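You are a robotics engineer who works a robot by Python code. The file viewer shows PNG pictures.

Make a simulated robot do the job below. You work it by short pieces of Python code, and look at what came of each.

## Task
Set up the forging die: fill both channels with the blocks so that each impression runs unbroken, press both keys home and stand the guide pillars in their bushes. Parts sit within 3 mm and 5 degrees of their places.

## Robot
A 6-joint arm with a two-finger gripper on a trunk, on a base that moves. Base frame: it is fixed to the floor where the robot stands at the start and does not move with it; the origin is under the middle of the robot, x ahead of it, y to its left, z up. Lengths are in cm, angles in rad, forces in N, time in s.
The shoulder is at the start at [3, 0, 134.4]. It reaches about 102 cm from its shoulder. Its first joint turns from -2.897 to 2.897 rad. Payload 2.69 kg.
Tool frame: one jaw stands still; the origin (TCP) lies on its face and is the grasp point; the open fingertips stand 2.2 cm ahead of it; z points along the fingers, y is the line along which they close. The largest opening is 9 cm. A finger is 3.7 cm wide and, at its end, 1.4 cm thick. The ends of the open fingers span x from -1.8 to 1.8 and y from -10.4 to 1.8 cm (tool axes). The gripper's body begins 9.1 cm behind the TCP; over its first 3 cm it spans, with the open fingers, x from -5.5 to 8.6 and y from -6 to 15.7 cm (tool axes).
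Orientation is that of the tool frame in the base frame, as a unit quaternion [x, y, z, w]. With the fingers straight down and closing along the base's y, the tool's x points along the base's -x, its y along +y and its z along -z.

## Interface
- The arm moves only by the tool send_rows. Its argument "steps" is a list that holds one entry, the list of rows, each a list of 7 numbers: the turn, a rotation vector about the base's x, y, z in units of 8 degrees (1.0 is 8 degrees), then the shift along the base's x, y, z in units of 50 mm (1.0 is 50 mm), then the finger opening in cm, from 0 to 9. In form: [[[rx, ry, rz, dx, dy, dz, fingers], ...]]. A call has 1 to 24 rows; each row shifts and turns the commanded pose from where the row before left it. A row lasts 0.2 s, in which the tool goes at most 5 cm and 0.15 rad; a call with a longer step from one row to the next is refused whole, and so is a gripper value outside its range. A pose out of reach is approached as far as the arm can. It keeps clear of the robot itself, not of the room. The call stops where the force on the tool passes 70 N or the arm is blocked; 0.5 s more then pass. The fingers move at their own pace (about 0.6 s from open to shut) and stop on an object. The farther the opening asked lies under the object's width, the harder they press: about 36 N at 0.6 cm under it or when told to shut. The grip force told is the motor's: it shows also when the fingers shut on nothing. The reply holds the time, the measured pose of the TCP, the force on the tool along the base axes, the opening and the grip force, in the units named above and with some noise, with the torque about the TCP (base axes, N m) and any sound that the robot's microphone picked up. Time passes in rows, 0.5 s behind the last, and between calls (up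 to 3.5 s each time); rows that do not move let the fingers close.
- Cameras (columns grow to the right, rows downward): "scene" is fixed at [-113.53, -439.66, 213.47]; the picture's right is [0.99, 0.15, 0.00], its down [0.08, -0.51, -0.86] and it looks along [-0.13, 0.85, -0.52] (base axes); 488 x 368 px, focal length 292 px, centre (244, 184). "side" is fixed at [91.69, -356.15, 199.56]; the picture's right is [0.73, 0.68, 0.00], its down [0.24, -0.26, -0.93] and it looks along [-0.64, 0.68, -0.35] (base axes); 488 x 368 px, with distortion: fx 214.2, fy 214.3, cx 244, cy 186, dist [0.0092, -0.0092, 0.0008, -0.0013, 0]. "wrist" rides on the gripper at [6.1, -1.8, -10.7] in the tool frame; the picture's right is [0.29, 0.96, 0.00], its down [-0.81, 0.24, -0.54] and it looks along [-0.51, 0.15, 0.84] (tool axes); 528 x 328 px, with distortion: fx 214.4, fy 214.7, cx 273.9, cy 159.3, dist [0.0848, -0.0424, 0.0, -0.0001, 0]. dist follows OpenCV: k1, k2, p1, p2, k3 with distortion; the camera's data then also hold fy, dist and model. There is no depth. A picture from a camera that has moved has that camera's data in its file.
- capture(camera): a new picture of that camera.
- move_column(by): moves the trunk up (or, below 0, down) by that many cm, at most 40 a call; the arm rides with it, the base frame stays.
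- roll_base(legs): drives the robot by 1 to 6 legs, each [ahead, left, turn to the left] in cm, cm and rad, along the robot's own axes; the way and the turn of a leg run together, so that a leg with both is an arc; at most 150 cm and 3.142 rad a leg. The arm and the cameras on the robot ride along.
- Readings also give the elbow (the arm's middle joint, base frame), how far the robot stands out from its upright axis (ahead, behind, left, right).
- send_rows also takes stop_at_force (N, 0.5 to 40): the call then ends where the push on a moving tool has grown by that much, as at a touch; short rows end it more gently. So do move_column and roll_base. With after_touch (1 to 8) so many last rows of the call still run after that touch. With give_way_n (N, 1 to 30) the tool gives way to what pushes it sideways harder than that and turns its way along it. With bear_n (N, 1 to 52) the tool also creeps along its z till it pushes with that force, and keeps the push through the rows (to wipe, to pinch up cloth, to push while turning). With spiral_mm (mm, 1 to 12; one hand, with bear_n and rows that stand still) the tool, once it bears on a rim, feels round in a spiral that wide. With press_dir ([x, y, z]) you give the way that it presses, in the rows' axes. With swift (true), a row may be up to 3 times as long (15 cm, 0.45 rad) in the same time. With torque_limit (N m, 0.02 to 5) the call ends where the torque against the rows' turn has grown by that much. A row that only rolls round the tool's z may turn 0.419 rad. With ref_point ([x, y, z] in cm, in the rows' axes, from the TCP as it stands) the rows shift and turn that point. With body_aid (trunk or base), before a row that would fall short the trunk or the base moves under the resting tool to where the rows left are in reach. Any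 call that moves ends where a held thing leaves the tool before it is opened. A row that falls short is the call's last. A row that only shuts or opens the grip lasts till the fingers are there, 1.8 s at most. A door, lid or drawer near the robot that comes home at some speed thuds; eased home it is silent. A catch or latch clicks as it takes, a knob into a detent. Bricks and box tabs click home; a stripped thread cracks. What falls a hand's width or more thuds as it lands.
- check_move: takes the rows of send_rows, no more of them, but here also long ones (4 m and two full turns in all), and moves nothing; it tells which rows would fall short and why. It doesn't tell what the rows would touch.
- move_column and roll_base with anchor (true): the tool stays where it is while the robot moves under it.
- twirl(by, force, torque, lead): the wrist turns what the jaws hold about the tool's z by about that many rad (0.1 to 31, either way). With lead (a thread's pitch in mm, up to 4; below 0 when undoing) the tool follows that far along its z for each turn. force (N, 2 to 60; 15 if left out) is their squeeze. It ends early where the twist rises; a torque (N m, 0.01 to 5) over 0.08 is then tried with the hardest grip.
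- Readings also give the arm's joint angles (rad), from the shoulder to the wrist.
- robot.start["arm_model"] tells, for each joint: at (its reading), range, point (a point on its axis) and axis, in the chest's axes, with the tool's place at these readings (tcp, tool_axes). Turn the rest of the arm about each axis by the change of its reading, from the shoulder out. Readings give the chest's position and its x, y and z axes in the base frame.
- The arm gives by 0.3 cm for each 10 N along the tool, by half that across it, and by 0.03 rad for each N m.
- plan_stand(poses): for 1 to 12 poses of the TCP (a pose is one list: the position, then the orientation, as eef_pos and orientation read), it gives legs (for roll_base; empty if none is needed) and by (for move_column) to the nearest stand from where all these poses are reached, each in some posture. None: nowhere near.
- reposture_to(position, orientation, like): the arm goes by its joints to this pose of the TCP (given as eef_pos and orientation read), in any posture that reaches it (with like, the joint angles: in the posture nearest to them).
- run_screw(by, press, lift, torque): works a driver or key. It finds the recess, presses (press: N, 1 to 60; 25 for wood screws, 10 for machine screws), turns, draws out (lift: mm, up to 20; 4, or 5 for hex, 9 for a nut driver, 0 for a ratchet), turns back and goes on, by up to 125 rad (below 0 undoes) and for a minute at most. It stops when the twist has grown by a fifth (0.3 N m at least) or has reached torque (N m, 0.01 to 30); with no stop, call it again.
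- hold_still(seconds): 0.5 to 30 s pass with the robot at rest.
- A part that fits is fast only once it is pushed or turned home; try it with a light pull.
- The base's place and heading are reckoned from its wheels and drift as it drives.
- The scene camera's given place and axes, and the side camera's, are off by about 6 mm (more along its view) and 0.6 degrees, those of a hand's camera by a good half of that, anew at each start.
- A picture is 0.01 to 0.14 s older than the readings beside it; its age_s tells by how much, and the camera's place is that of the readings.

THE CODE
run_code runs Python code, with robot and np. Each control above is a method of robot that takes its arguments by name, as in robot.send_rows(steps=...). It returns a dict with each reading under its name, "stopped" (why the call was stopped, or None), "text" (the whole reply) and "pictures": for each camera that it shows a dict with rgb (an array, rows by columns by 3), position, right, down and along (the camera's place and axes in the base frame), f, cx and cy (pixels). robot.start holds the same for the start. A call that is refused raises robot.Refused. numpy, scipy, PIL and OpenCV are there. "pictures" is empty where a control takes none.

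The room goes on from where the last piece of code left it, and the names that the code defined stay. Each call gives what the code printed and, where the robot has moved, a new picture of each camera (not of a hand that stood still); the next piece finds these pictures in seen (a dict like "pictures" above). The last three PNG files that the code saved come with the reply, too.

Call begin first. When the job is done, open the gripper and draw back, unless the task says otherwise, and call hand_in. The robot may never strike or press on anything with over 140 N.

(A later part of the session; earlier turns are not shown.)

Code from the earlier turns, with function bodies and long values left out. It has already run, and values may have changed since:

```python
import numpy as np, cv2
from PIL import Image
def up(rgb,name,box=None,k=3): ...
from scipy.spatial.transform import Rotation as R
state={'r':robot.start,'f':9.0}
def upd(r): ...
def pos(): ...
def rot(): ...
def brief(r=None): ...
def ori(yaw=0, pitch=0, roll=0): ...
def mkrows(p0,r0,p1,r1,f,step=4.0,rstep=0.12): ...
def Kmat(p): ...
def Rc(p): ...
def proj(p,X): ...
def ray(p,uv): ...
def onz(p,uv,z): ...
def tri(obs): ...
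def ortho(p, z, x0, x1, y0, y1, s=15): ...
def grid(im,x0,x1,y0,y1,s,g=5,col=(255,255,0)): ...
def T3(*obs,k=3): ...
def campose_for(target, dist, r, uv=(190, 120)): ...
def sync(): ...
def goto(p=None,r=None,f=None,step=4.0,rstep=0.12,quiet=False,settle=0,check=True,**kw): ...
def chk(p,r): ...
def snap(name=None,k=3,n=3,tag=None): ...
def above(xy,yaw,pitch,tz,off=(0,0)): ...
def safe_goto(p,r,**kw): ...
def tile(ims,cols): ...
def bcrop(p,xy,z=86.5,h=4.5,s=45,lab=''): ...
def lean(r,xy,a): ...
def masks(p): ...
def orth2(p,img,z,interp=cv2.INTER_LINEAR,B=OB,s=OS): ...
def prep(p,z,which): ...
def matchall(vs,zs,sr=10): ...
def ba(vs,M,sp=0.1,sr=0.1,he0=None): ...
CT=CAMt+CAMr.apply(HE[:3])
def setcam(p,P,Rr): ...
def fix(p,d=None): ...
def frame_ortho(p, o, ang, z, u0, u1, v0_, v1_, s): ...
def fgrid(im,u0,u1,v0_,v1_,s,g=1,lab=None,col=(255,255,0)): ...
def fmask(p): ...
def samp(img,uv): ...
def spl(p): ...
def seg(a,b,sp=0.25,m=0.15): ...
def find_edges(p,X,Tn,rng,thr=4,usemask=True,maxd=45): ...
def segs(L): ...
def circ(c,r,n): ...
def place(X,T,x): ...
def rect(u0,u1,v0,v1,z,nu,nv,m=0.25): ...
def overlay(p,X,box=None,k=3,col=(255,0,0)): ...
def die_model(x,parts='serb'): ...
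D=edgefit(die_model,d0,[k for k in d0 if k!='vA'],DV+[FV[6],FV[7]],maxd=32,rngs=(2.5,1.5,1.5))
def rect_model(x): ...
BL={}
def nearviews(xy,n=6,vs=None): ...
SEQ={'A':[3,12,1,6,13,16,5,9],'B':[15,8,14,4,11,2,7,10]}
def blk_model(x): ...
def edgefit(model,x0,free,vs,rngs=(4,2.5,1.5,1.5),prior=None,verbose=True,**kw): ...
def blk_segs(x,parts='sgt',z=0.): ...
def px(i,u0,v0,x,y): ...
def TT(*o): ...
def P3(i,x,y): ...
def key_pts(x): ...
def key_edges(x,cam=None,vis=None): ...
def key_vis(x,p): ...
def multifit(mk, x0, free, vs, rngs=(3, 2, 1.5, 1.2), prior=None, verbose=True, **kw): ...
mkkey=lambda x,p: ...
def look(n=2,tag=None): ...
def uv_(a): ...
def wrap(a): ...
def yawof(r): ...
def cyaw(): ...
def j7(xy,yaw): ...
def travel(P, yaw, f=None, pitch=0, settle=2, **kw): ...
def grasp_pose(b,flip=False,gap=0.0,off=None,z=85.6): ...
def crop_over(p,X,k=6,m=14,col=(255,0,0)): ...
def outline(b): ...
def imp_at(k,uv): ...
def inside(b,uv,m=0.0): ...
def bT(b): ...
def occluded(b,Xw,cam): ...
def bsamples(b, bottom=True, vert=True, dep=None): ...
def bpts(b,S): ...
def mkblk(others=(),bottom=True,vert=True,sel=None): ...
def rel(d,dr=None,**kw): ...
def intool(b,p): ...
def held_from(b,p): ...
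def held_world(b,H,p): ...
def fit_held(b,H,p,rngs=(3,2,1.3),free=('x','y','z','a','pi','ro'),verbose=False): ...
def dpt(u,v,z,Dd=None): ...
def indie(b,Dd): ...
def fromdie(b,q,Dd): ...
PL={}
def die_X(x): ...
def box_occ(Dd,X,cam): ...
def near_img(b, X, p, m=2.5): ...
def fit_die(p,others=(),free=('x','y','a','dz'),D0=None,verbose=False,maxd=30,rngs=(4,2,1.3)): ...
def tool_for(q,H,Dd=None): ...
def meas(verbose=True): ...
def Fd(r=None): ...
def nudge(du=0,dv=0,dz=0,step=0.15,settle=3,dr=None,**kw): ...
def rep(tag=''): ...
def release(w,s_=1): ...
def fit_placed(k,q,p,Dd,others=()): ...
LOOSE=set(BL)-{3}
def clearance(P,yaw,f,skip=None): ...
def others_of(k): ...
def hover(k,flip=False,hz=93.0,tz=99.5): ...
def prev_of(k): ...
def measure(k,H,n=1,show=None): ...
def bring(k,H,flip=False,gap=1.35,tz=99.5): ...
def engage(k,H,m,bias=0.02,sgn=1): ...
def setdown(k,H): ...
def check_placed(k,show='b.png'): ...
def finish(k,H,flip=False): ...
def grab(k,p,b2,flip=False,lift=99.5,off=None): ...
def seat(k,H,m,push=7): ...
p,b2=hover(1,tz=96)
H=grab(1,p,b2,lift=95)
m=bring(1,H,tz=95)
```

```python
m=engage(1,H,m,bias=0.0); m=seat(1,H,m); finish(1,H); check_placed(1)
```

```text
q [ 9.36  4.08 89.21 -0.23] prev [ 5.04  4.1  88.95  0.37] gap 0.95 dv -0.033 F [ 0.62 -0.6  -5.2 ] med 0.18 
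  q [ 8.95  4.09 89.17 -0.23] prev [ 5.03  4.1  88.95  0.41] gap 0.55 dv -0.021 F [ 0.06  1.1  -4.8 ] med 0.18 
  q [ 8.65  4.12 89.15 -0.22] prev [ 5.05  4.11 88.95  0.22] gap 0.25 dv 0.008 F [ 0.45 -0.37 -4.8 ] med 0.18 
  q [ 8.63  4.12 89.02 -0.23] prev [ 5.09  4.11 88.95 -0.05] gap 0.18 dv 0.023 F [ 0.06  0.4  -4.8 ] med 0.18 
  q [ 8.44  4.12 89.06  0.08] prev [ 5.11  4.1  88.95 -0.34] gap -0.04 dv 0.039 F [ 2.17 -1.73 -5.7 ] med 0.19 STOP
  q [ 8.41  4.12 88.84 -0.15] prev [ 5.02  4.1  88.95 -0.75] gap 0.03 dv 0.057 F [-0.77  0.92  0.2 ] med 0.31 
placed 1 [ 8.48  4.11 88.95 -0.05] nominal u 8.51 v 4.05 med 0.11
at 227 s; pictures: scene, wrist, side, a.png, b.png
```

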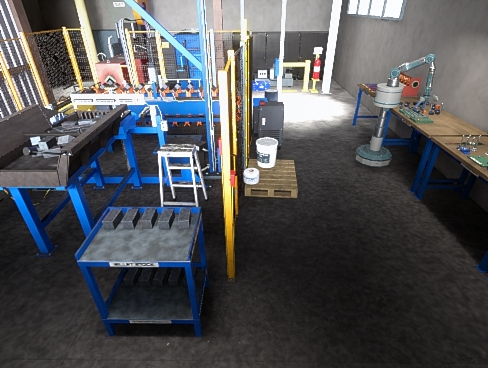

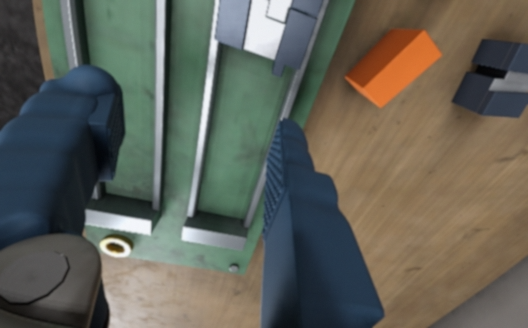

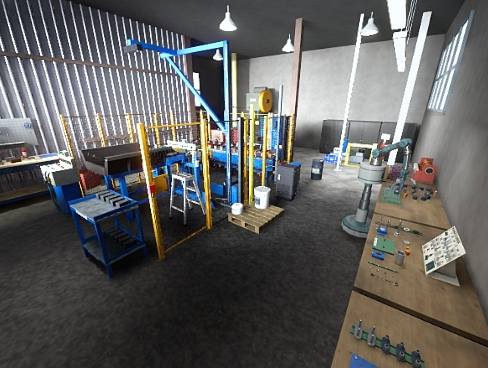

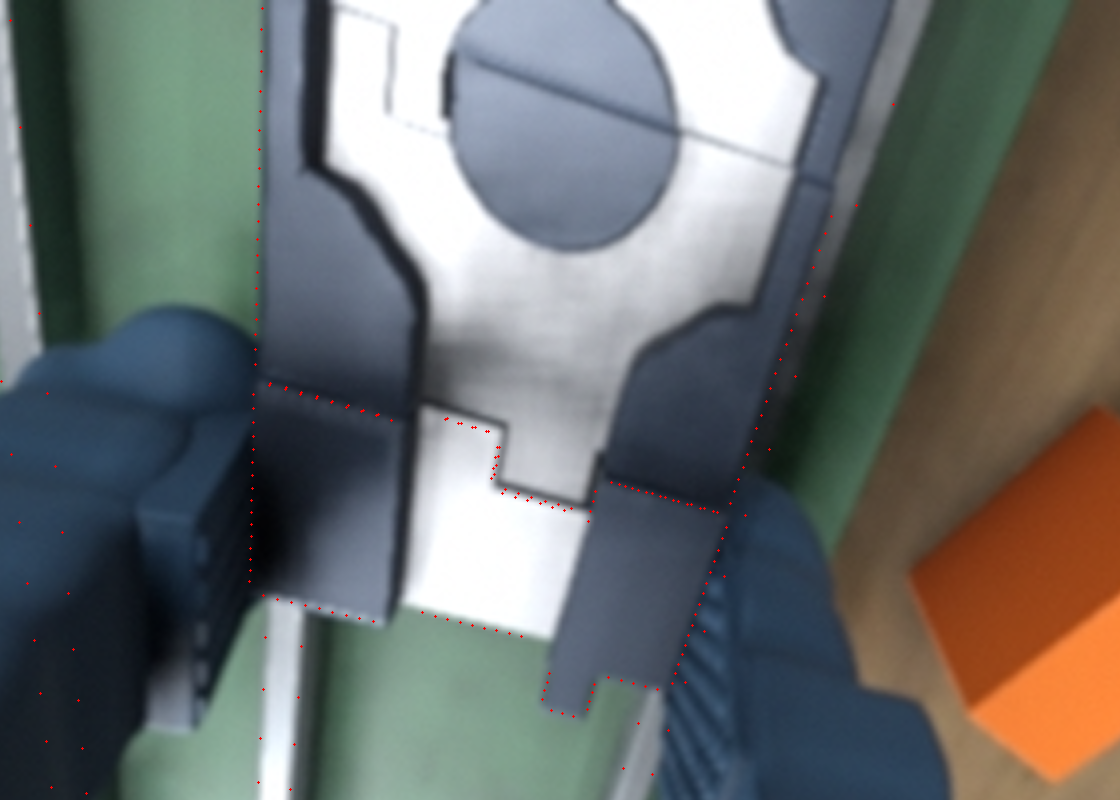

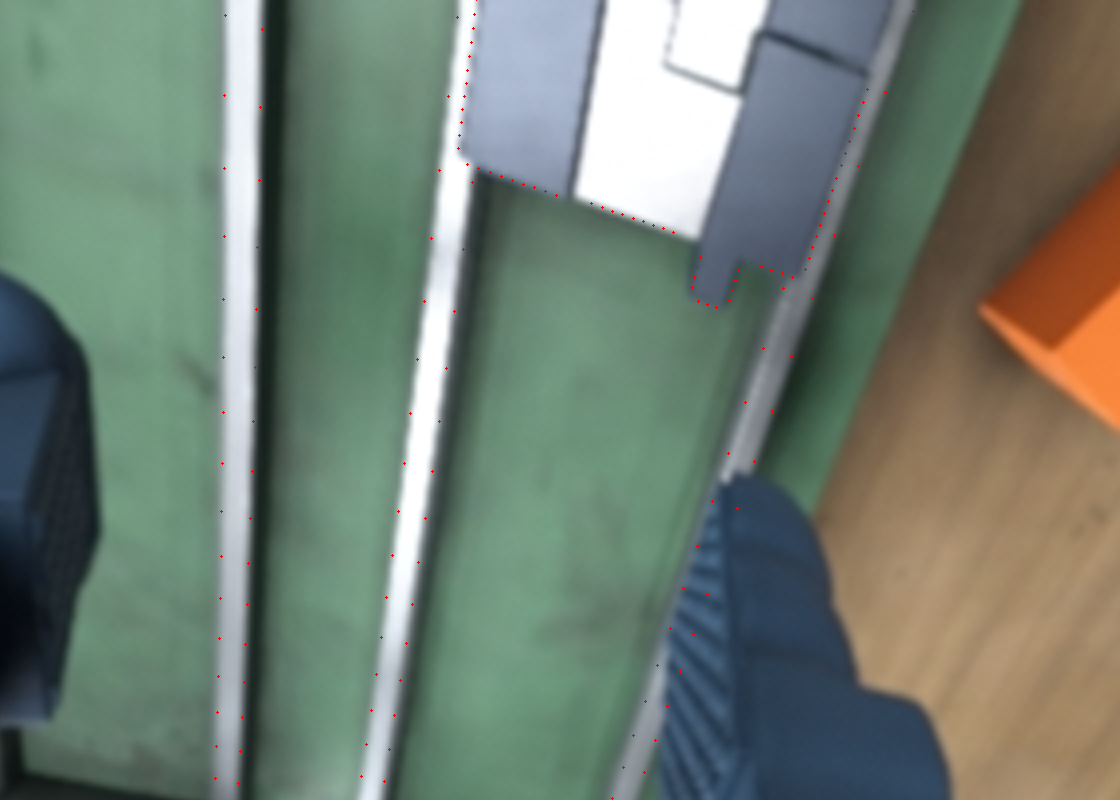

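```python
p,b2=hover(6,tz=95); H=grab(6,p,b2,lift=95.5); m=bring(6,H,tz=95.5)
m=engage(6,H,m,bias=0.0); m=seat(6,H,m); finish(6,H); check_placed(6,show=None)
```

```text
hover fit [0.04 0.02 0.07] med 0.28 n 163
at depth [ 0.02 -0.42 -0.1 ] -0.18010085378574558
width 5.9 grip 35.9 [-1.5, -1.7, 0.4]
closed [ 0.2  -2.94 -0.4 ] [ 0.06 -0.62 -0.05] med 0.29
F [-0.1, -0.2, -6.5] w 5.9
held [ 0.12 -2.94 -0.22] [-0.28 -0.62 -0.05] med 0.21 n 115
held [ 0.14 -2.95 -0.24] [ 0.04 -0.85  0.51] med 0.11 n 118
  q [13.16  4.23 93.57 -0.08] prev [ 8.47  4.15 88.95  0.09] gap 1.43 dv 0.083 F [ 0.35 -0.36 -6.1 ] med 0.21 
  q [13.09  4.04 90.46 -0.09] prev [ 8.43  4.12 88.95 -0.37] gap 1.40 dv -0.060 F [-0.81 -0.69 -5.6 ] med 0.11 
  q [13.09  4.15 89.21 -0.17] prev [ 8.41  4.14 88.95 -1.25] gap 1.42 dv 0.065 F [ 0.79 -0.12 -5.6 ] med 0.19 
  q [12.67  4.12 89.26 -0.09] prev [ 8.46  4.14 88.95 -0.41] gap 0.95 dv 0.004 F [ 0.08 -0.11 -6.7 ] med 0.17 
  q [12.22  4.06 89.22 -0.06] prev [ 8.43  4.13 88.95 -0.38] gap 0.53 dv -0.057 F [-0.44 -0.24 -6.3 ] med 0.12 
  q [11.9   4.05 89.19 -0.12] prev [ 8.44  4.13 88.95 -0.47] gap 0.20 dv -0.055 F [-0.23 -0.17 -5.9 ] med 0.13 
  q [11.85  4.04 89.04 -0.07] prev [ 8.49  4.09 88.95 -3.46] gap 0.10 dv 0.094 F [ 1.03  0.15 -6.9 ] med 0.38 
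  q [11.71  4.05 89.02 -0.01] prev [ 8.47  4.11 88.95  0.19] gap -0.02 dv -0.067 F [ 0.82  0.08 -5.5 ] med 0.07 STOP
  q [11.72  4.03 88.73 -0.05] prev [ 8.35  4.09 88.95 -0.02] gap 0.11 dv -0.053 F [ 0.36  1.06 -4.4 ] med 0.11 STOP
placed 6 [11.68  4.02 88.95 -0.03] nominal u 11.77 v 4.05 med 0.13
at 264 s; pictures: scene, wrist, side, held.png, a.png
```

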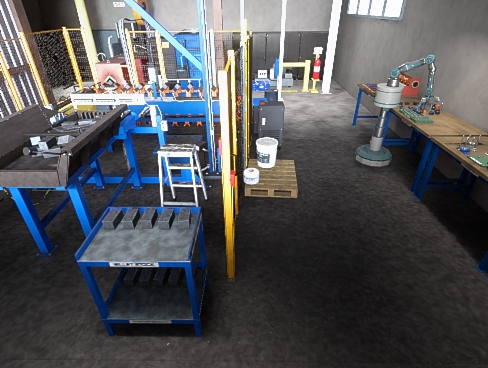

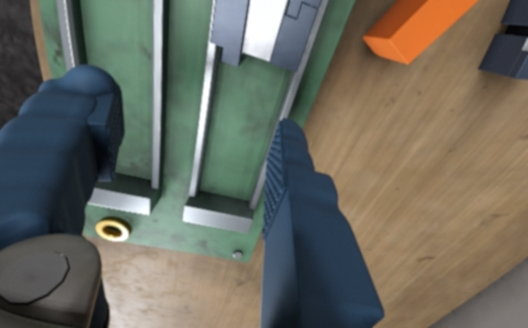

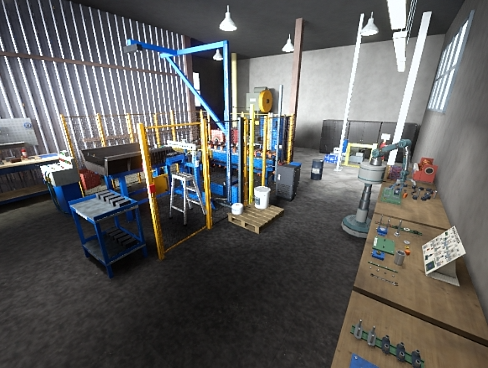

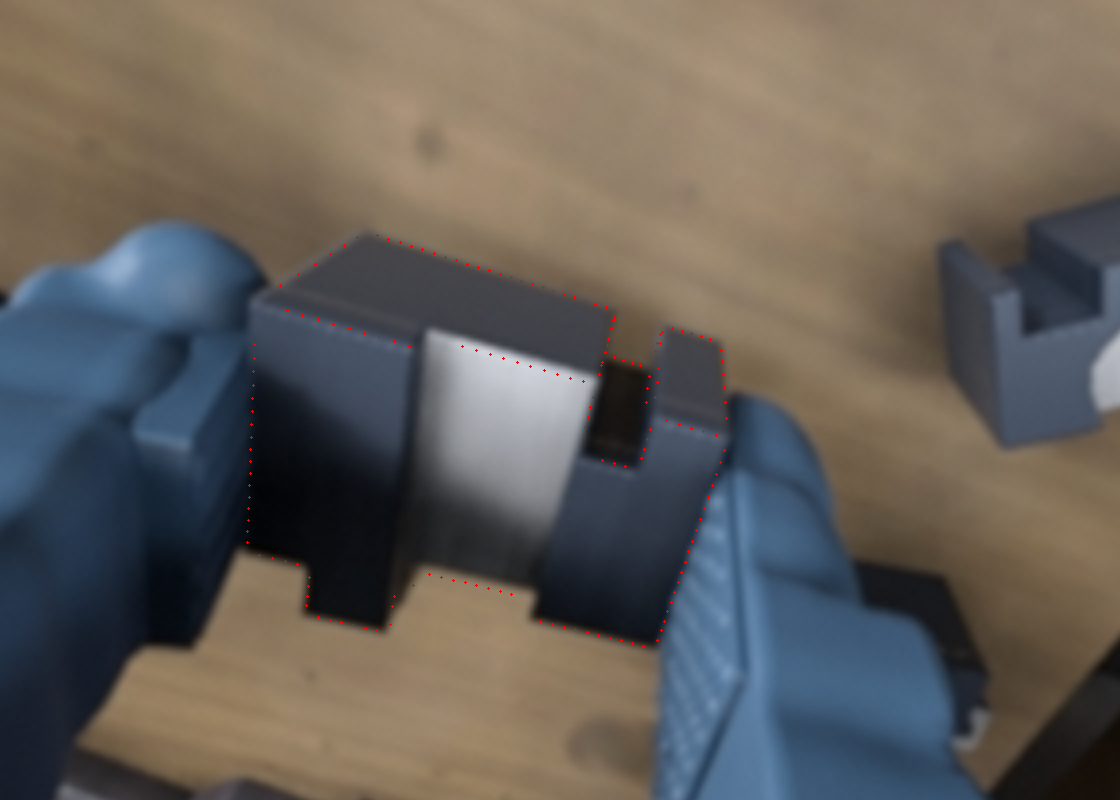

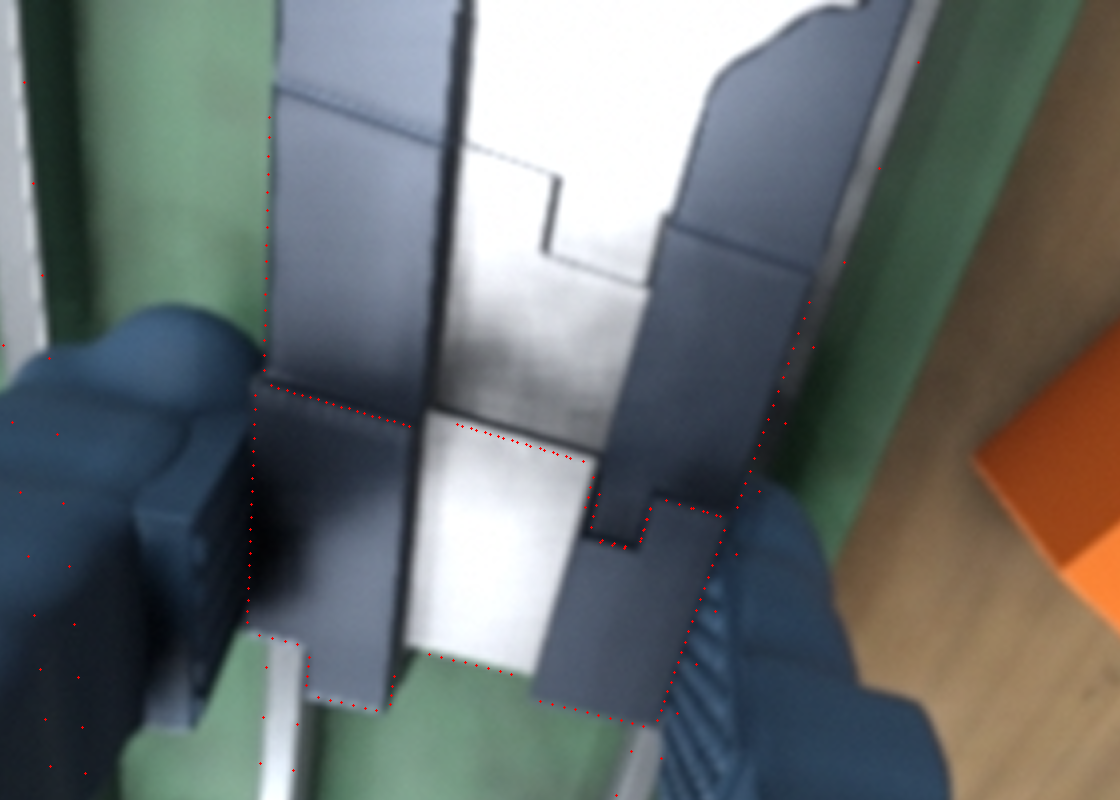

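```python
DEP=0.68
def hover(k,flip=False,hz=93.0,tz=99.5,extra=1.6,off=None):
    b=BL[k]; P,yaw=grasp_pose(b,flip,gap=.4,off=off)
    c=state['cp']
    if c[2]<tz-.5: travel([c[0],c[1],tz],cyaw(),settle=0)
    travel([P[0],P[1],tz],yaw,f=b['w']+extra,settle=0); travel([P[0],P[1],hz],yaw)
    p=look(); mk=mkblk(others_of(k)); b2=multifit(mk,b,['x','y','a'],[p],rngs=(4,2,1.5),verbose=False)
    print('hover fit',np.array([b2['x']-b['x'],b2['y']-b['y'],b2['a']-b['a']]),'med %.2f n %d'%(b2['_med'],b2['_n']), clearance(P,yaw,b['w']+extra,k))
    Image.fromarray(overlay(p,mk(b2,p)(b2)[0],None,2)).save('hover.png')
    return p,b2
p,b2=hover(13,flip=True,extra=1.15)
```

```text
hover fit [ 0.01  0.11 -0.06] med 0.16 n 155 [(1.2, 'K2'), (2.9, 'P2'), (5.6, 14)]
at 273 s; pictures: scene, wrist, side, hover.png
```

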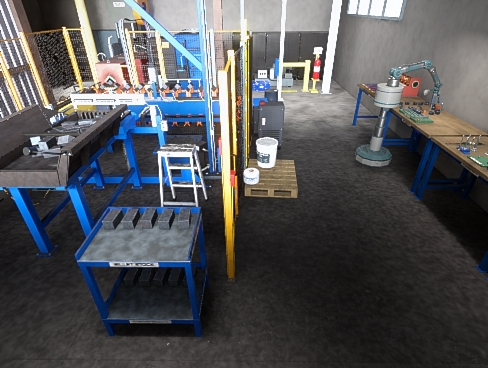

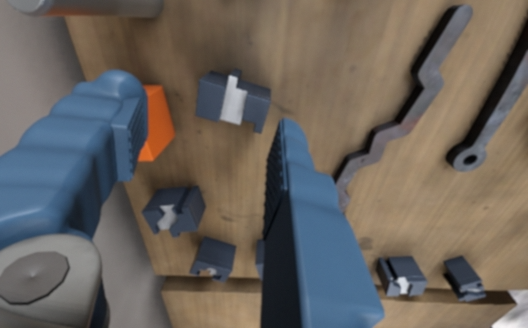

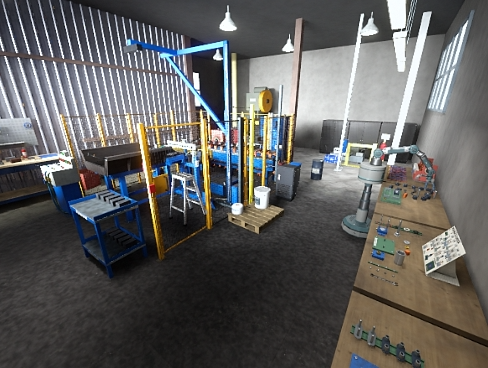

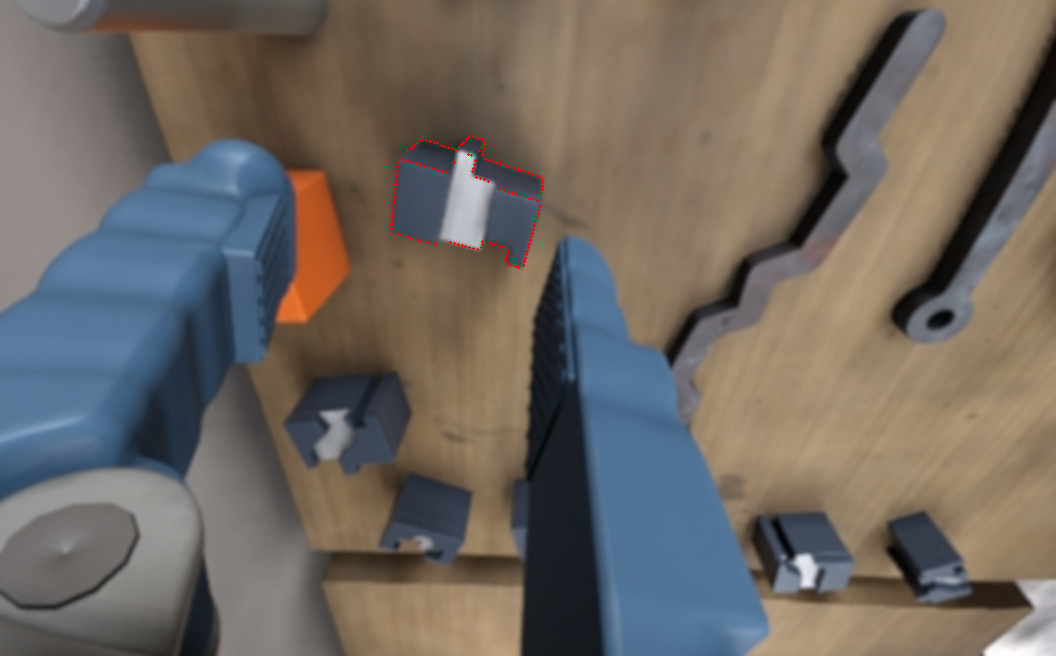

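```python
def tool_pts(p,uv,x=1.85):
    d=p['TR'].inv().apply(ray(p,uv)); t=(x-CT[0])/d[:,0]; return CT+d*t[:,None]
print(p['w'])
print(tool_pts(p,np.array([(235,140),(195,160),(155,168),(147,185),(108,207),(95,232),(58,245),(35,285),(0,322),(295,195),(265,255),(265,355),(232,360),(228,252)])/2))
print(tool_pts(p,np.array([(567,238),(600,255),(630,335),(665,350),(680,420),(765,630),(572,375),(590,400)])/2))
```

```text
6.97
[[ 1.85 -8.68  1.42]
 [ 1.85 -8.43 -0.47]
 [ 1.85 -8.59 -1.39]
 [ 1.85 -8.19 -2.18]
 [ 1.85 -8.   -3.29]
 [ 1.85 -7.58 -4.09]
 [ 1.85 -7.65 -4.63]
 [ 1.85 -7.15 -5.55]
 [ 1.85 -6.89 -6.3 ]
 [ 1.85 -6.26 -0.82]
 [ 1.85 -5.48 -3.54]
 [ 1.85 -4.27 -5.91]
 [ 1.85 -4.54 -6.11]
 [ 1.85 -5.94 -3.73]]
[[ 1.85  0.16  1.47]
 [ 1.85  1.13  0.88]
 [ 1.85  1.37 -3.07]
 [ 1.85  2.1  -3.31]
 [ 1.85  1.85 -5.34]
 [ 1.85  1.95 -8.29]
 [ 1.85 -0.   -4.85]
 [ 1.85  0.27 -5.37]]
at 273 s; pictures: none, as the robot has not moved
```

```python
H=grab(13,p,b2,flip=True); m=bring(13,H,flip=True)
Image.fromarray(overlay(m['p'],m['Dd']['_X'],None,3)).save('b.png')
```

```text
at depth [ 0.26 -0.12  0.02] 0.22109809154699178
width 5.9 grip 35.6 [1.4, 0.1, 0.4]
closed [-0.38 -2.95 -0.3 ] [-179.88    0.15    0.26] med 0.18
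F [-0.7, 0.2, -5.1] w 5.9
held [-0.46 -2.97 -0.17] [-179.75    0.15    0.26] med 0.27 n 108
held [-0.43 -2.96 -0.19] [179.88   0.82   0.7 ] med 0.08 n 111
  q [16.41  4.03 93.46  0.04] prev [11.67  4.02 88.95 -0.11] gap 1.36 dv 0.019 F [ 0.15 -0.33 -5.7 ] med 0.23 
  q [16.32  4.06 90.72  0.04] prev [11.67  4.   88.95 -1.18] gap 1.28 dv 0.117 F [-0.37 -0.45 -3.9 ] med 0.37 
  q [16.34  4.01 89.24  0.05] prev [11.85  3.98 88.95 -0.39] gap 1.12 dv 0.047 F [ 0.2   1.39 -4.8 ] med 0.26
at 290 s; pictures: scene, wrist, side, held.png, a.png, b.png
```

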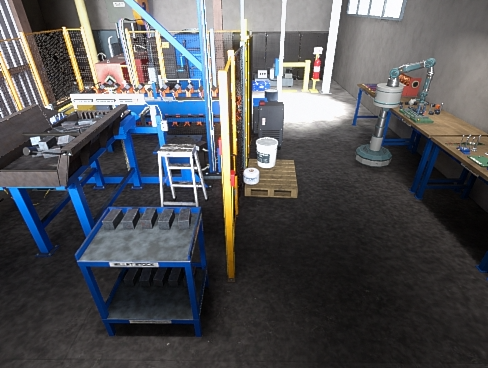

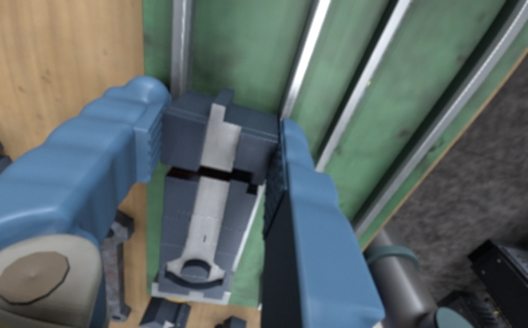

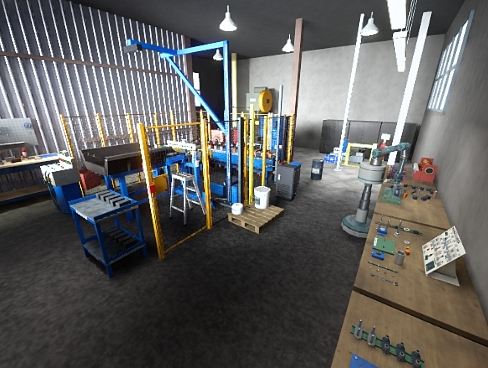

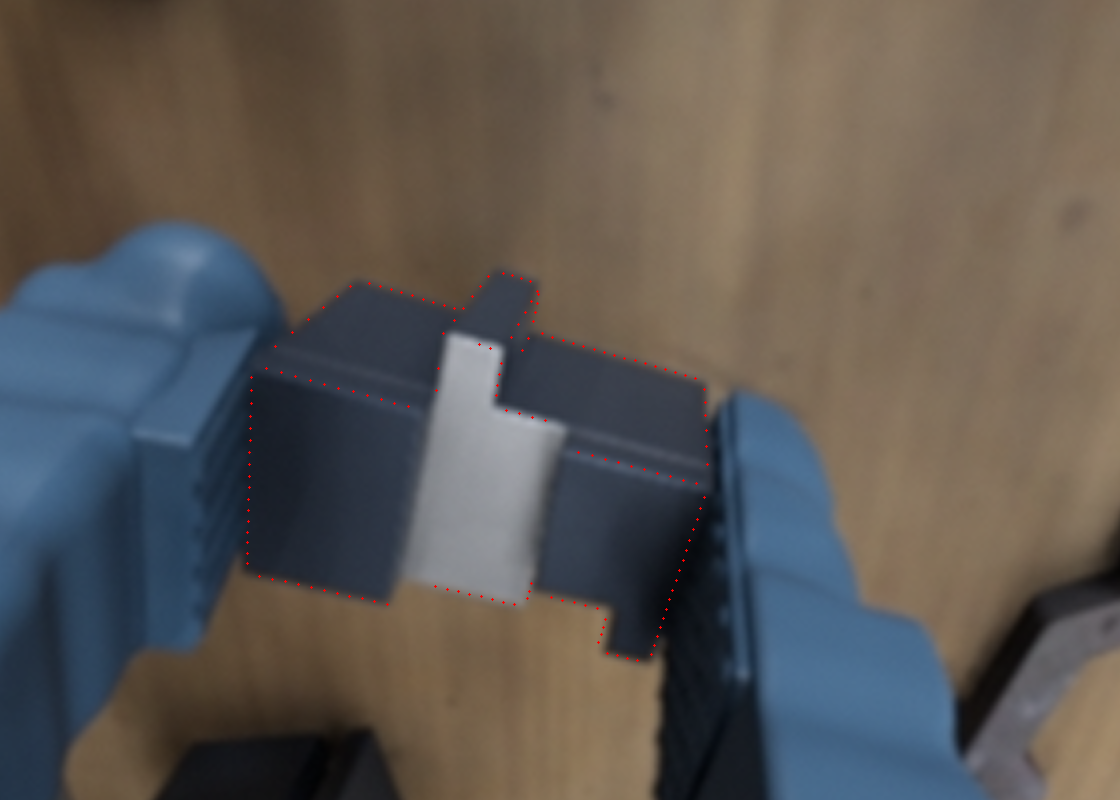

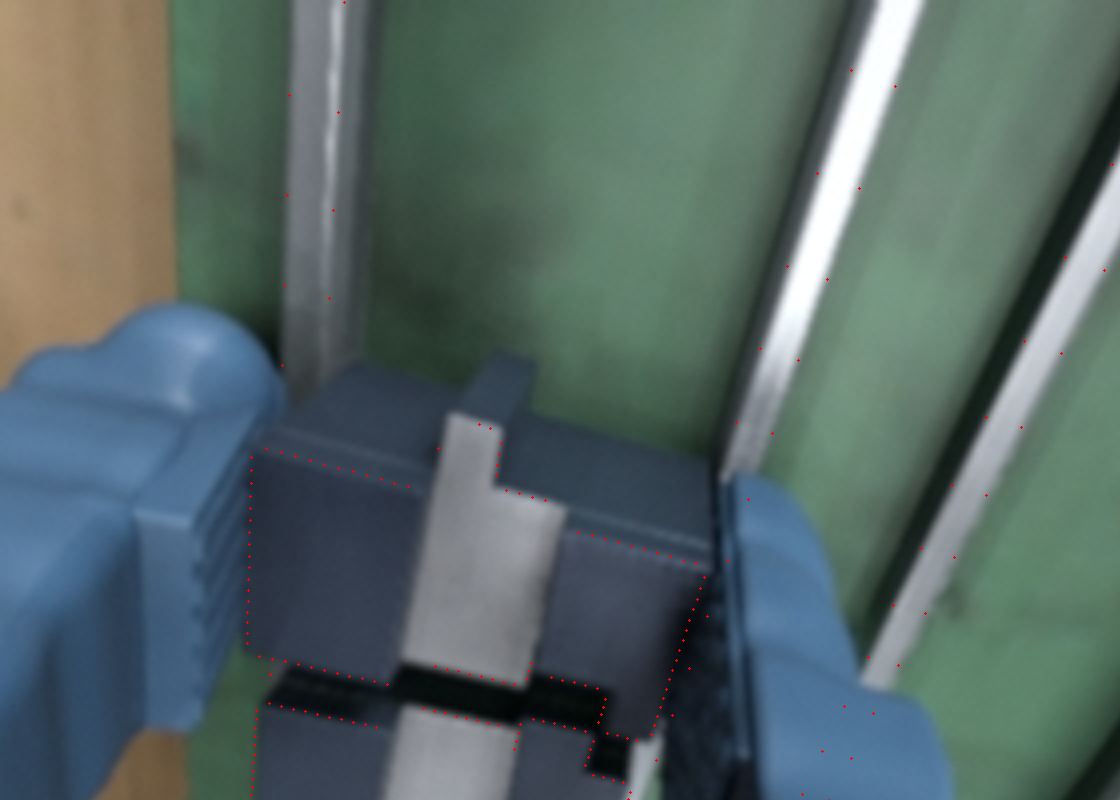

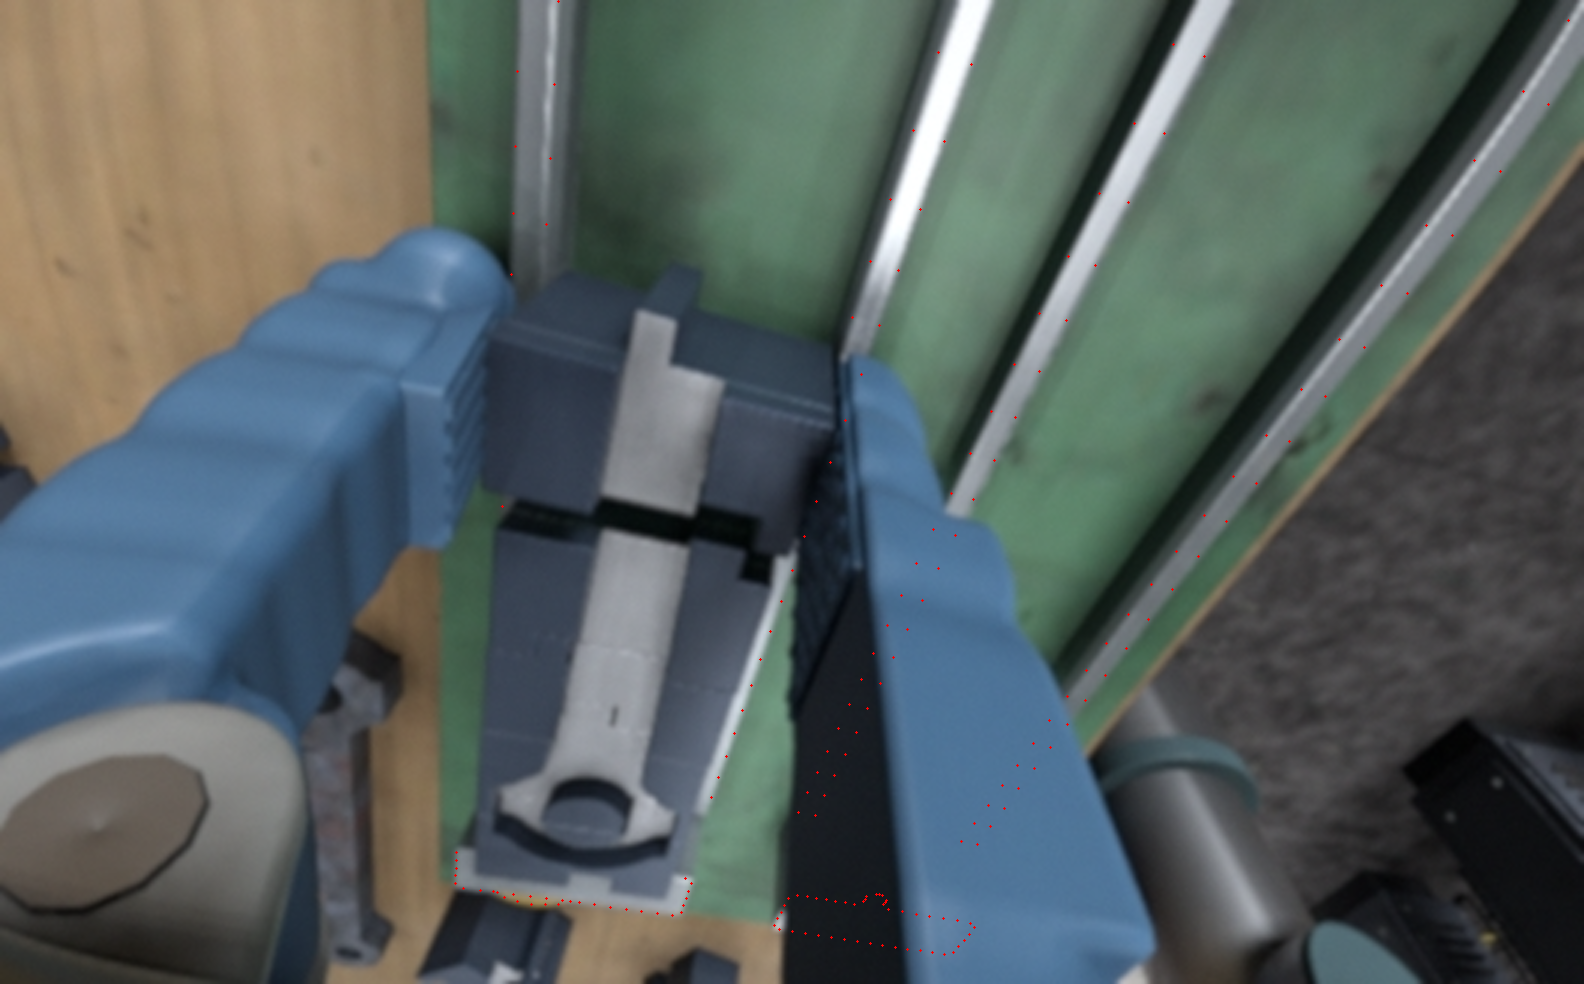

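```python
USEPL=[False]
def measure(k,H,n=1,show=None):
    b=BL[k]; p=look(n=n); bh=held_world(b,H,p); Dd=fit_die(p,[bh],rngs=(3,1.5)); q=indie(bh,Dd); j=prev_of(k)
    X=[Dd['_X']]; med=Dd['_med']
    if j is None: tu=b['l']/2; tv=D['v'+b['c']]+D['t'+b['c']]; qj=None
    else:
        o=BL[j]; qj=PL[j]
        if not USEPL[0]:
            oth=[fromdie(BL[m],PL[m],Dd) for m in PL if m!=j]
            def sel(S,X): return ~box_occ(Dd,X,p['position'])&~near_img(bh,X,p,2)&((S[:,0]<len(outline(o))-5))
            mk=mkblk(oth,bottom=False,vert=False,sel=sel)
            bj=multifit(mk,fromdie(o,PL[j],Dd),['x','y','a'],[p],rngs=(2.5,1.5,1.2),verbose=False,prior=dict(a=.25,x=.2,y=.2)); qj=indie(bj,Dd); med=bj['_med']
            X.append(mk(bj,p)(bj)[0])
        a=np.radians(qj[3]); tu=qj[0]+o['l']/2+b['l']/2; tv=qj[1]+o['tv']+np.sin(a)*(o['l']/2+.8)
    gv=q[1]+b['gv']-np.sin(np.radians(q[3]))*b['l']/2
    m=dict(p=p,Dd=Dd,q=q,qj=qj,gap=q[0]-tu,dv=gv-tv,bh=bh)
    print('  q',q,'prev',qj,'gap %.2f dv %.3f'%(m['gap'],m['dv']),'F',Fd(),'med %.2f'%med,'STOP' if state['r']['stopped'] else '')
    if show:
        X.append(mkblk(bottom=False,vert=False)(bh,p)(bh)[0]); Image.fromarray(overlay(p,np.concatenate(X),(100,0,380,230),4)).save(show)
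    return m
USEPL[0]=True
m=measure(13,H); m=engage(13,H,m,bias=0.0); m=seat(13,H,m)
```

```text
q [16.34  4.02 89.24  0.06] prev [11.68  4.02 88.95 -0.03] gap 1.29 dv 0.001 F [ 0.2   1.39 -4.8 ] med 0.29 
  q [15.94  4.03 89.25  0.11] prev [11.68  4.02 88.95 -0.03] gap 0.89 dv 0.017 F [-0.39  2.18 -4.9 ] med 0.20 
  q [15.52  4.02 89.23  0.1 ] prev [11.68  4.02 88.95 -0.03] gap 0.47 dv 0.001 F [ 0.6   4.76 -6.8 ] med 0.21 
  q [15.22  4.03 89.21  0.08] prev [11.68  4.02 88.95 -0.03] gap 0.17 dv 0.011 F [-1.11  2.79 -4.2 ] med 0.23 
  q [15.28  4.03 88.94  0.08] prev [11.68  4.02 88.95 -0.03] gap 0.23 dv 0.012 F [ 0.16  1.09 -4.6 ] med 0.21 
  q [14.92  4.14 89.02  0.06] prev [11.68  4.02 88.95 -0.03] gap -0.13 dv 0.125 F [ 1.82 -2.09 -5.8 ] med 0.23 
  q [14.88  4.15 89.05  0.18] prev [11.68  4.02 88.95 -0.03] gap -0.17 dv 0.131 F [ 1.22 -2.71 -5.9 ] med 0.28 STOP
at 298 s; pictures: scene, wrist, side, a.png
```

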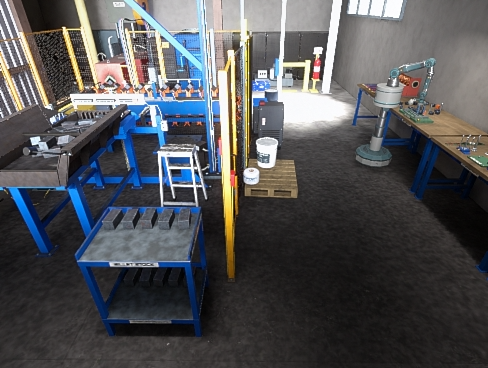

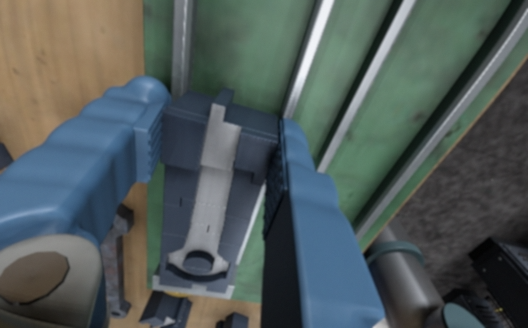

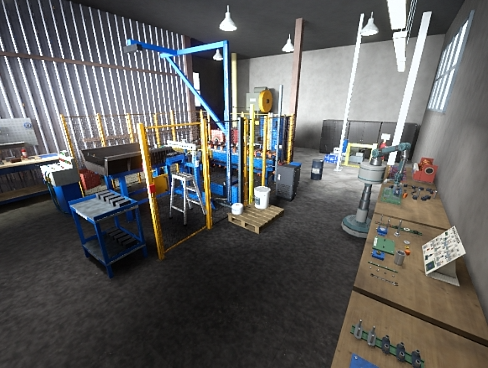

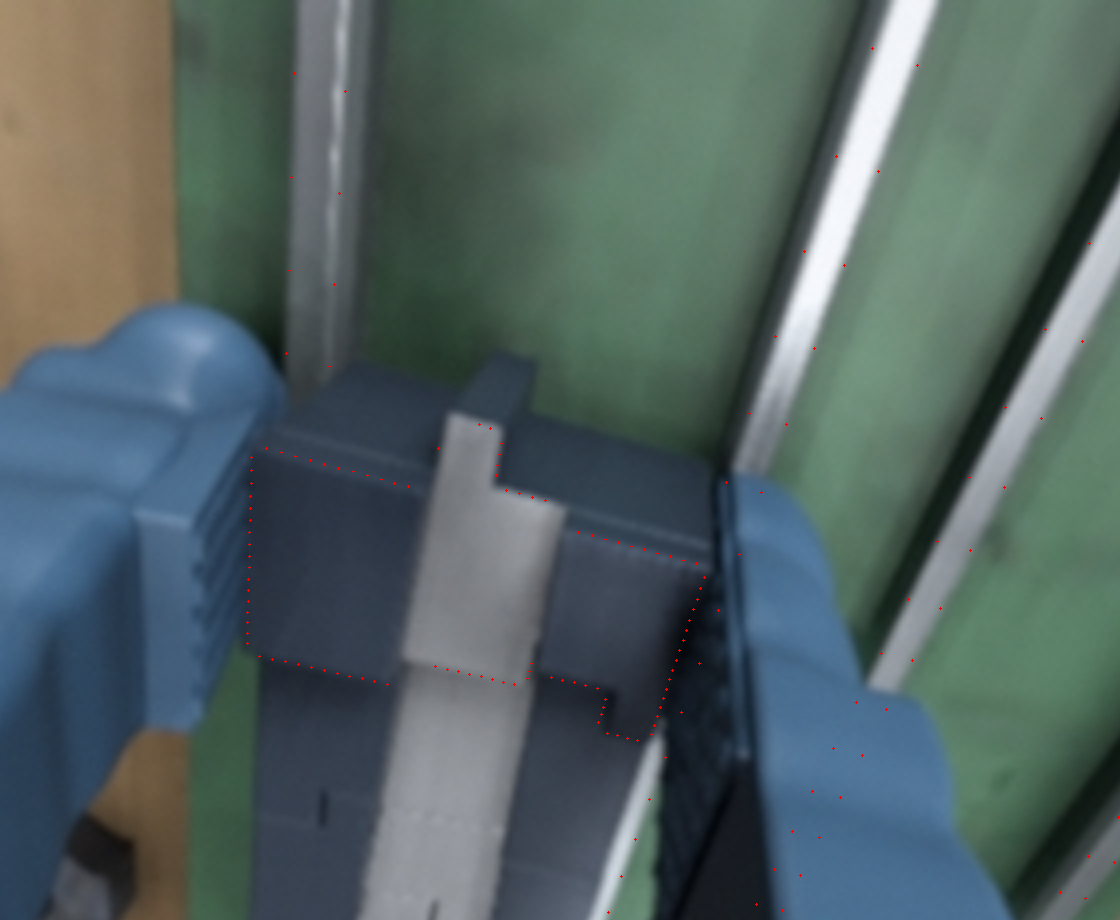

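```python
nudge(0,-.04,settle=1)
finish(13,H,flip=True); USEPL[0]=False
travel(state['cp']+[0,0,2],cyaw()); check_placed(13)
p,b2=hover(16)
```

```text
q [14.84  4.15 88.77  0.09] prev [11.68  4.02 88.95 -0.03] gap -0.21 dv 0.129 F [ 0.56 -2.41 -5.8 ] med 0.20 STOP
placed 13 [15.02  4.14 88.95  0.38] nominal u 15.14 v 4.05 med 0.11
hover fit [0.02 0.03 0.15] med 0.15 n 161 [(4.0, 'P1'), (5.0, 15), (7.1, 'K1')]
at 318 s; pictures: scene, wrist, side, b.png, hover.png
```

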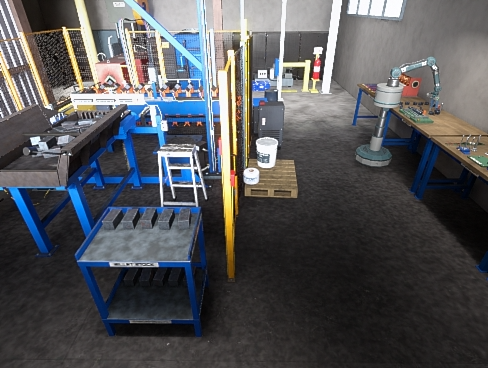

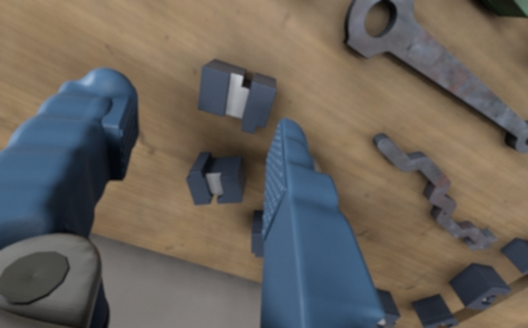

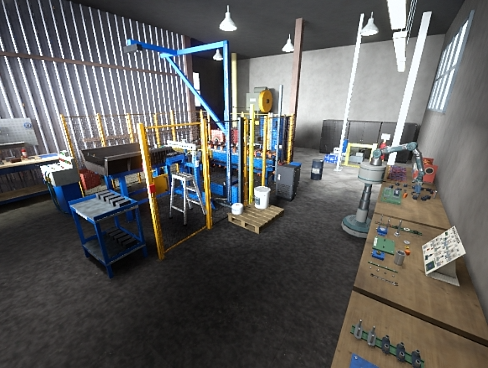

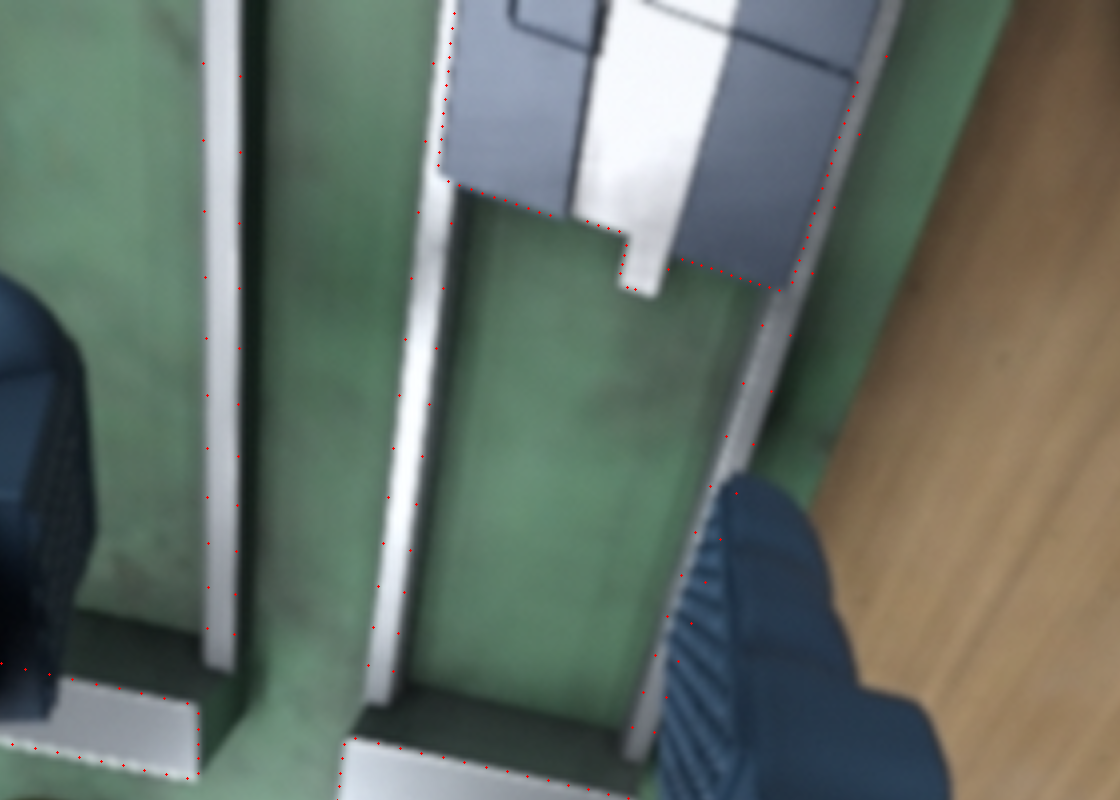

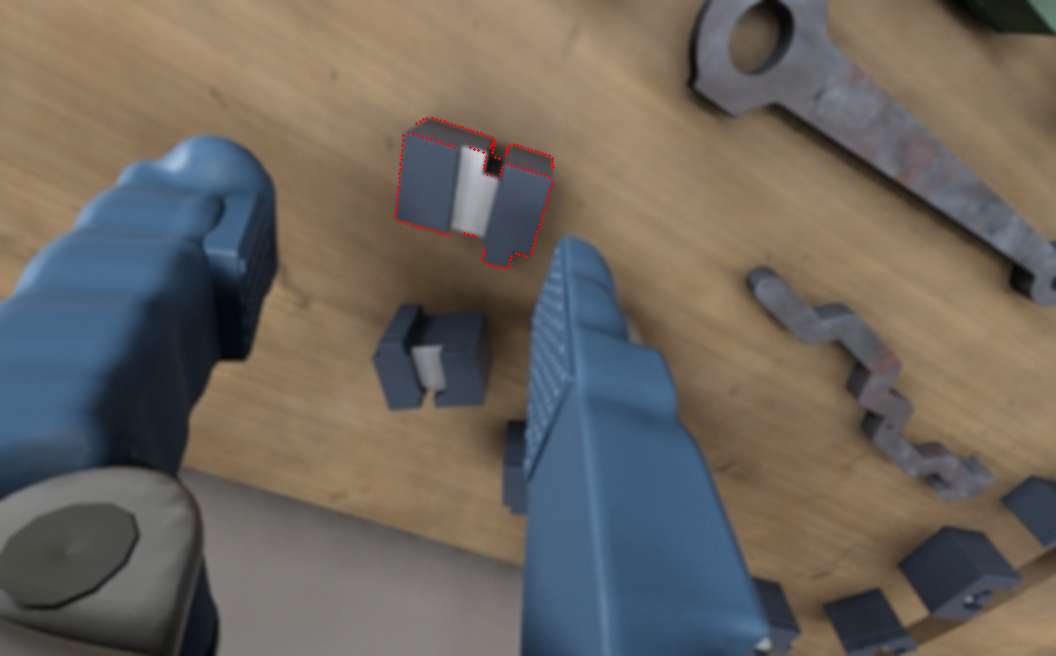

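```python
H=grab(16,p,b2); m=bring(16,H)
m=engage(16,H,m,bias=0.0); m=seat(16,H,m); finish(16,H); check_placed(16,show=None)
p,b2=hover(5,tz=95)
```

```text
at depth [ 0.1  -0.31  0.04] -0.11258652605954467
width 5.88 grip 35.2 [0.9, -1.7, 0.4]
closed [ 0.27 -2.94 -0.26] [ 0.03 -0.07 -0.03] med 0.34
F [-0.2, -0.3, -6.3] w 5.88
held [ 0.19 -2.94 -0.06] [-0.22 -0.07 -0.03] med 0.14 n 122
held [ 0.2  -2.93 -0.07] [-0.27 -0.28 -0.21] med 0.13 n 124
  q [19.79  4.21 93.64  0.04] prev [15.01  4.18 88.95  0.31] gap 1.43 dv 0.015 F [-0.34  0.45 -5.9 ] med 0.15 
  q [19.63  4.09 90.55  0.02] prev [14.98  4.16 88.95  0.36] gap 1.29 dv -0.086 F [ 0.4  -0.06 -5.8 ] med 0.11 
  q [19.52  4.16 89.12 -0.03] prev [14.95  4.16 88.95  0.32] gap 1.22 dv -0.017 F [-0.44 -0.24 -5.7 ] med 0.11 
  q [19.45  4.17 89.09 -0.11] prev [15.01  4.18 88.95  0.19] gap 1.09 dv -0.009 F [ 0.67 -2.32 -5.4 ] med 0.09 
  q [19.35  4.16 89.04  0.01] prev [15.    4.16 88.95  0.22] gap 1.00 dv -0.017 F [-0.72 -0.8  -6.2 ] med 0.07 STOP
  butted; try -0.07
  q [19.38  4.15 89.11 -0.01] prev [15.    4.17 88.95  0.2 ] gap 1.03 dv -0.021 F [-0.45  0.37 -6.1 ] med 0.11 
  q [19.36  4.15 89.12  0.01] prev [15.    4.17 88.95  0.23] gap 1.01 dv -0.025 F [ 0.49 -0.78 -5.1 ] med 0.11 
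  q [19.42  4.04 89.07 -0.04] prev [15.03  4.17 88.95  0.14] gap 1.04 dv -0.131 F [-0.64 -0.21 -6.  ] med 0.10 
  q [19.23  4.07 89.08  0.1 ] prev [14.95  4.15 88.95  0.34] gap 0.92 dv -0.102 F [ 1.75  0.25 -5.5 ] med 0.08 STOP
  butted; try 0.07
  q [19.09  4.15 89.17  0.04] prev [14.93  4.15 88.95  0.27] gap 0.81 dv -0.007 F [ 1.48 -0.93 -5.8 ] med 0.11 
  q [19.25  4.17 89.12 -0.05] prev [14.94  4.15 88.95  0.28] gap 0.96 dv 0.005 F [-0.41 -2.77 -5.8 ] med 0.12 
  q [19.25  4.17 89.11 -0.07] prev [14.94  4.15 88.95  0.31] gap 0.96 dv 0.005 F [-0.18 -2.6  -5.3 ] med 0.11 
  q [19.09  4.18 89.05 -0.  ] prev [14.96  4.15 88.95  0.34] gap 0.78 dv 0.008 F [-0.57 -3.86 -4.9 ] med 0.11 STOP
  butted; try 0.07
  q [19.1   4.19 89.07 -0.05] prev [14.95  4.16 88.95  0.35] gap 0.79 dv 0.016 F [-1.   -4.71 -6.7 ] med 0.10 
  q [19.07  4.19 89.08 -0.1 ] prev [14.94  4.16 88.95  0.32] gap 0.78 dv 0.024 F [ 2.21 -8.31 -6.1 ] med 0.11 
  q [19.07  4.19 89.09 -0.09] prev [14.94  4.16 88.95  0.32] gap 0.78 dv 0.025 F [ 0.58 -9.08 -7.2 ] med 0.08 
  q [18.86  4.22 89.04 -0.07] prev [14.95  4.18 88.95  0.43] gap 0.56 dv 0.018 F [ 1.23 -6.75 -5.9 ] med 0.11 STOP
  q [18.6   4.21 89.11  0.  ] prev [14.95  4.16 88.95  0.37] gap 0.30 dv 0.028 F [ 1.52 -5.48 -7.2 ] med 0.11 
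  q [18.59  4.21 89.1   0.03] prev [14.94  4.17 88.95  0.36] gap 0.30 dv 0.026 F [ 2.3  -9.13 -3.9 ] med 0.08 
  q [18.4   4.19 88.99 -0.01] prev [15.07  4.16 88.95  0.22] gap -0.02 dv 0.023 F [ 1.54 -1.24 -5.3 ] med 0.15 STOP
  q [18.38  4.2  88.72  0.02] prev [15.    4.17 88.95  0.05] gap 0.03 dv 0.029 F [ 2.73 -0.7   4.  ] med 0.18 
placed 16 [18.3   4.15 88.95  0.32] nominal u 18.50 v 4.05 med 0.18
Traceback (most recent call last):
  File "code52", line 4, in <module>
    p,b2=hover(5,tz=95)
         ~~~~~^^^^^^^^^
  File "code47", line 7, in hover
    travel([P[0],P[1],tz],yaw,f=b['w']+extra,settle=0); travel([P[0],P[1],hz],yaw)
                                                        ~~~~~~^^^^^^^^^^^^^^^^^^^^
  File "code26", line 27, in travel
    raise RuntimeError(t)
RuntimeError: would fall short: row 1 (row 1: the arm can't take that pose from this posture; short by 1.0 cm and 0.0 rad; another posture of the arm reaches the last pose; with body_aid the robot looks for a place from which the rows are in reach)
at 363 s; pictures: scene, wrist, side, held.png, a.png
```

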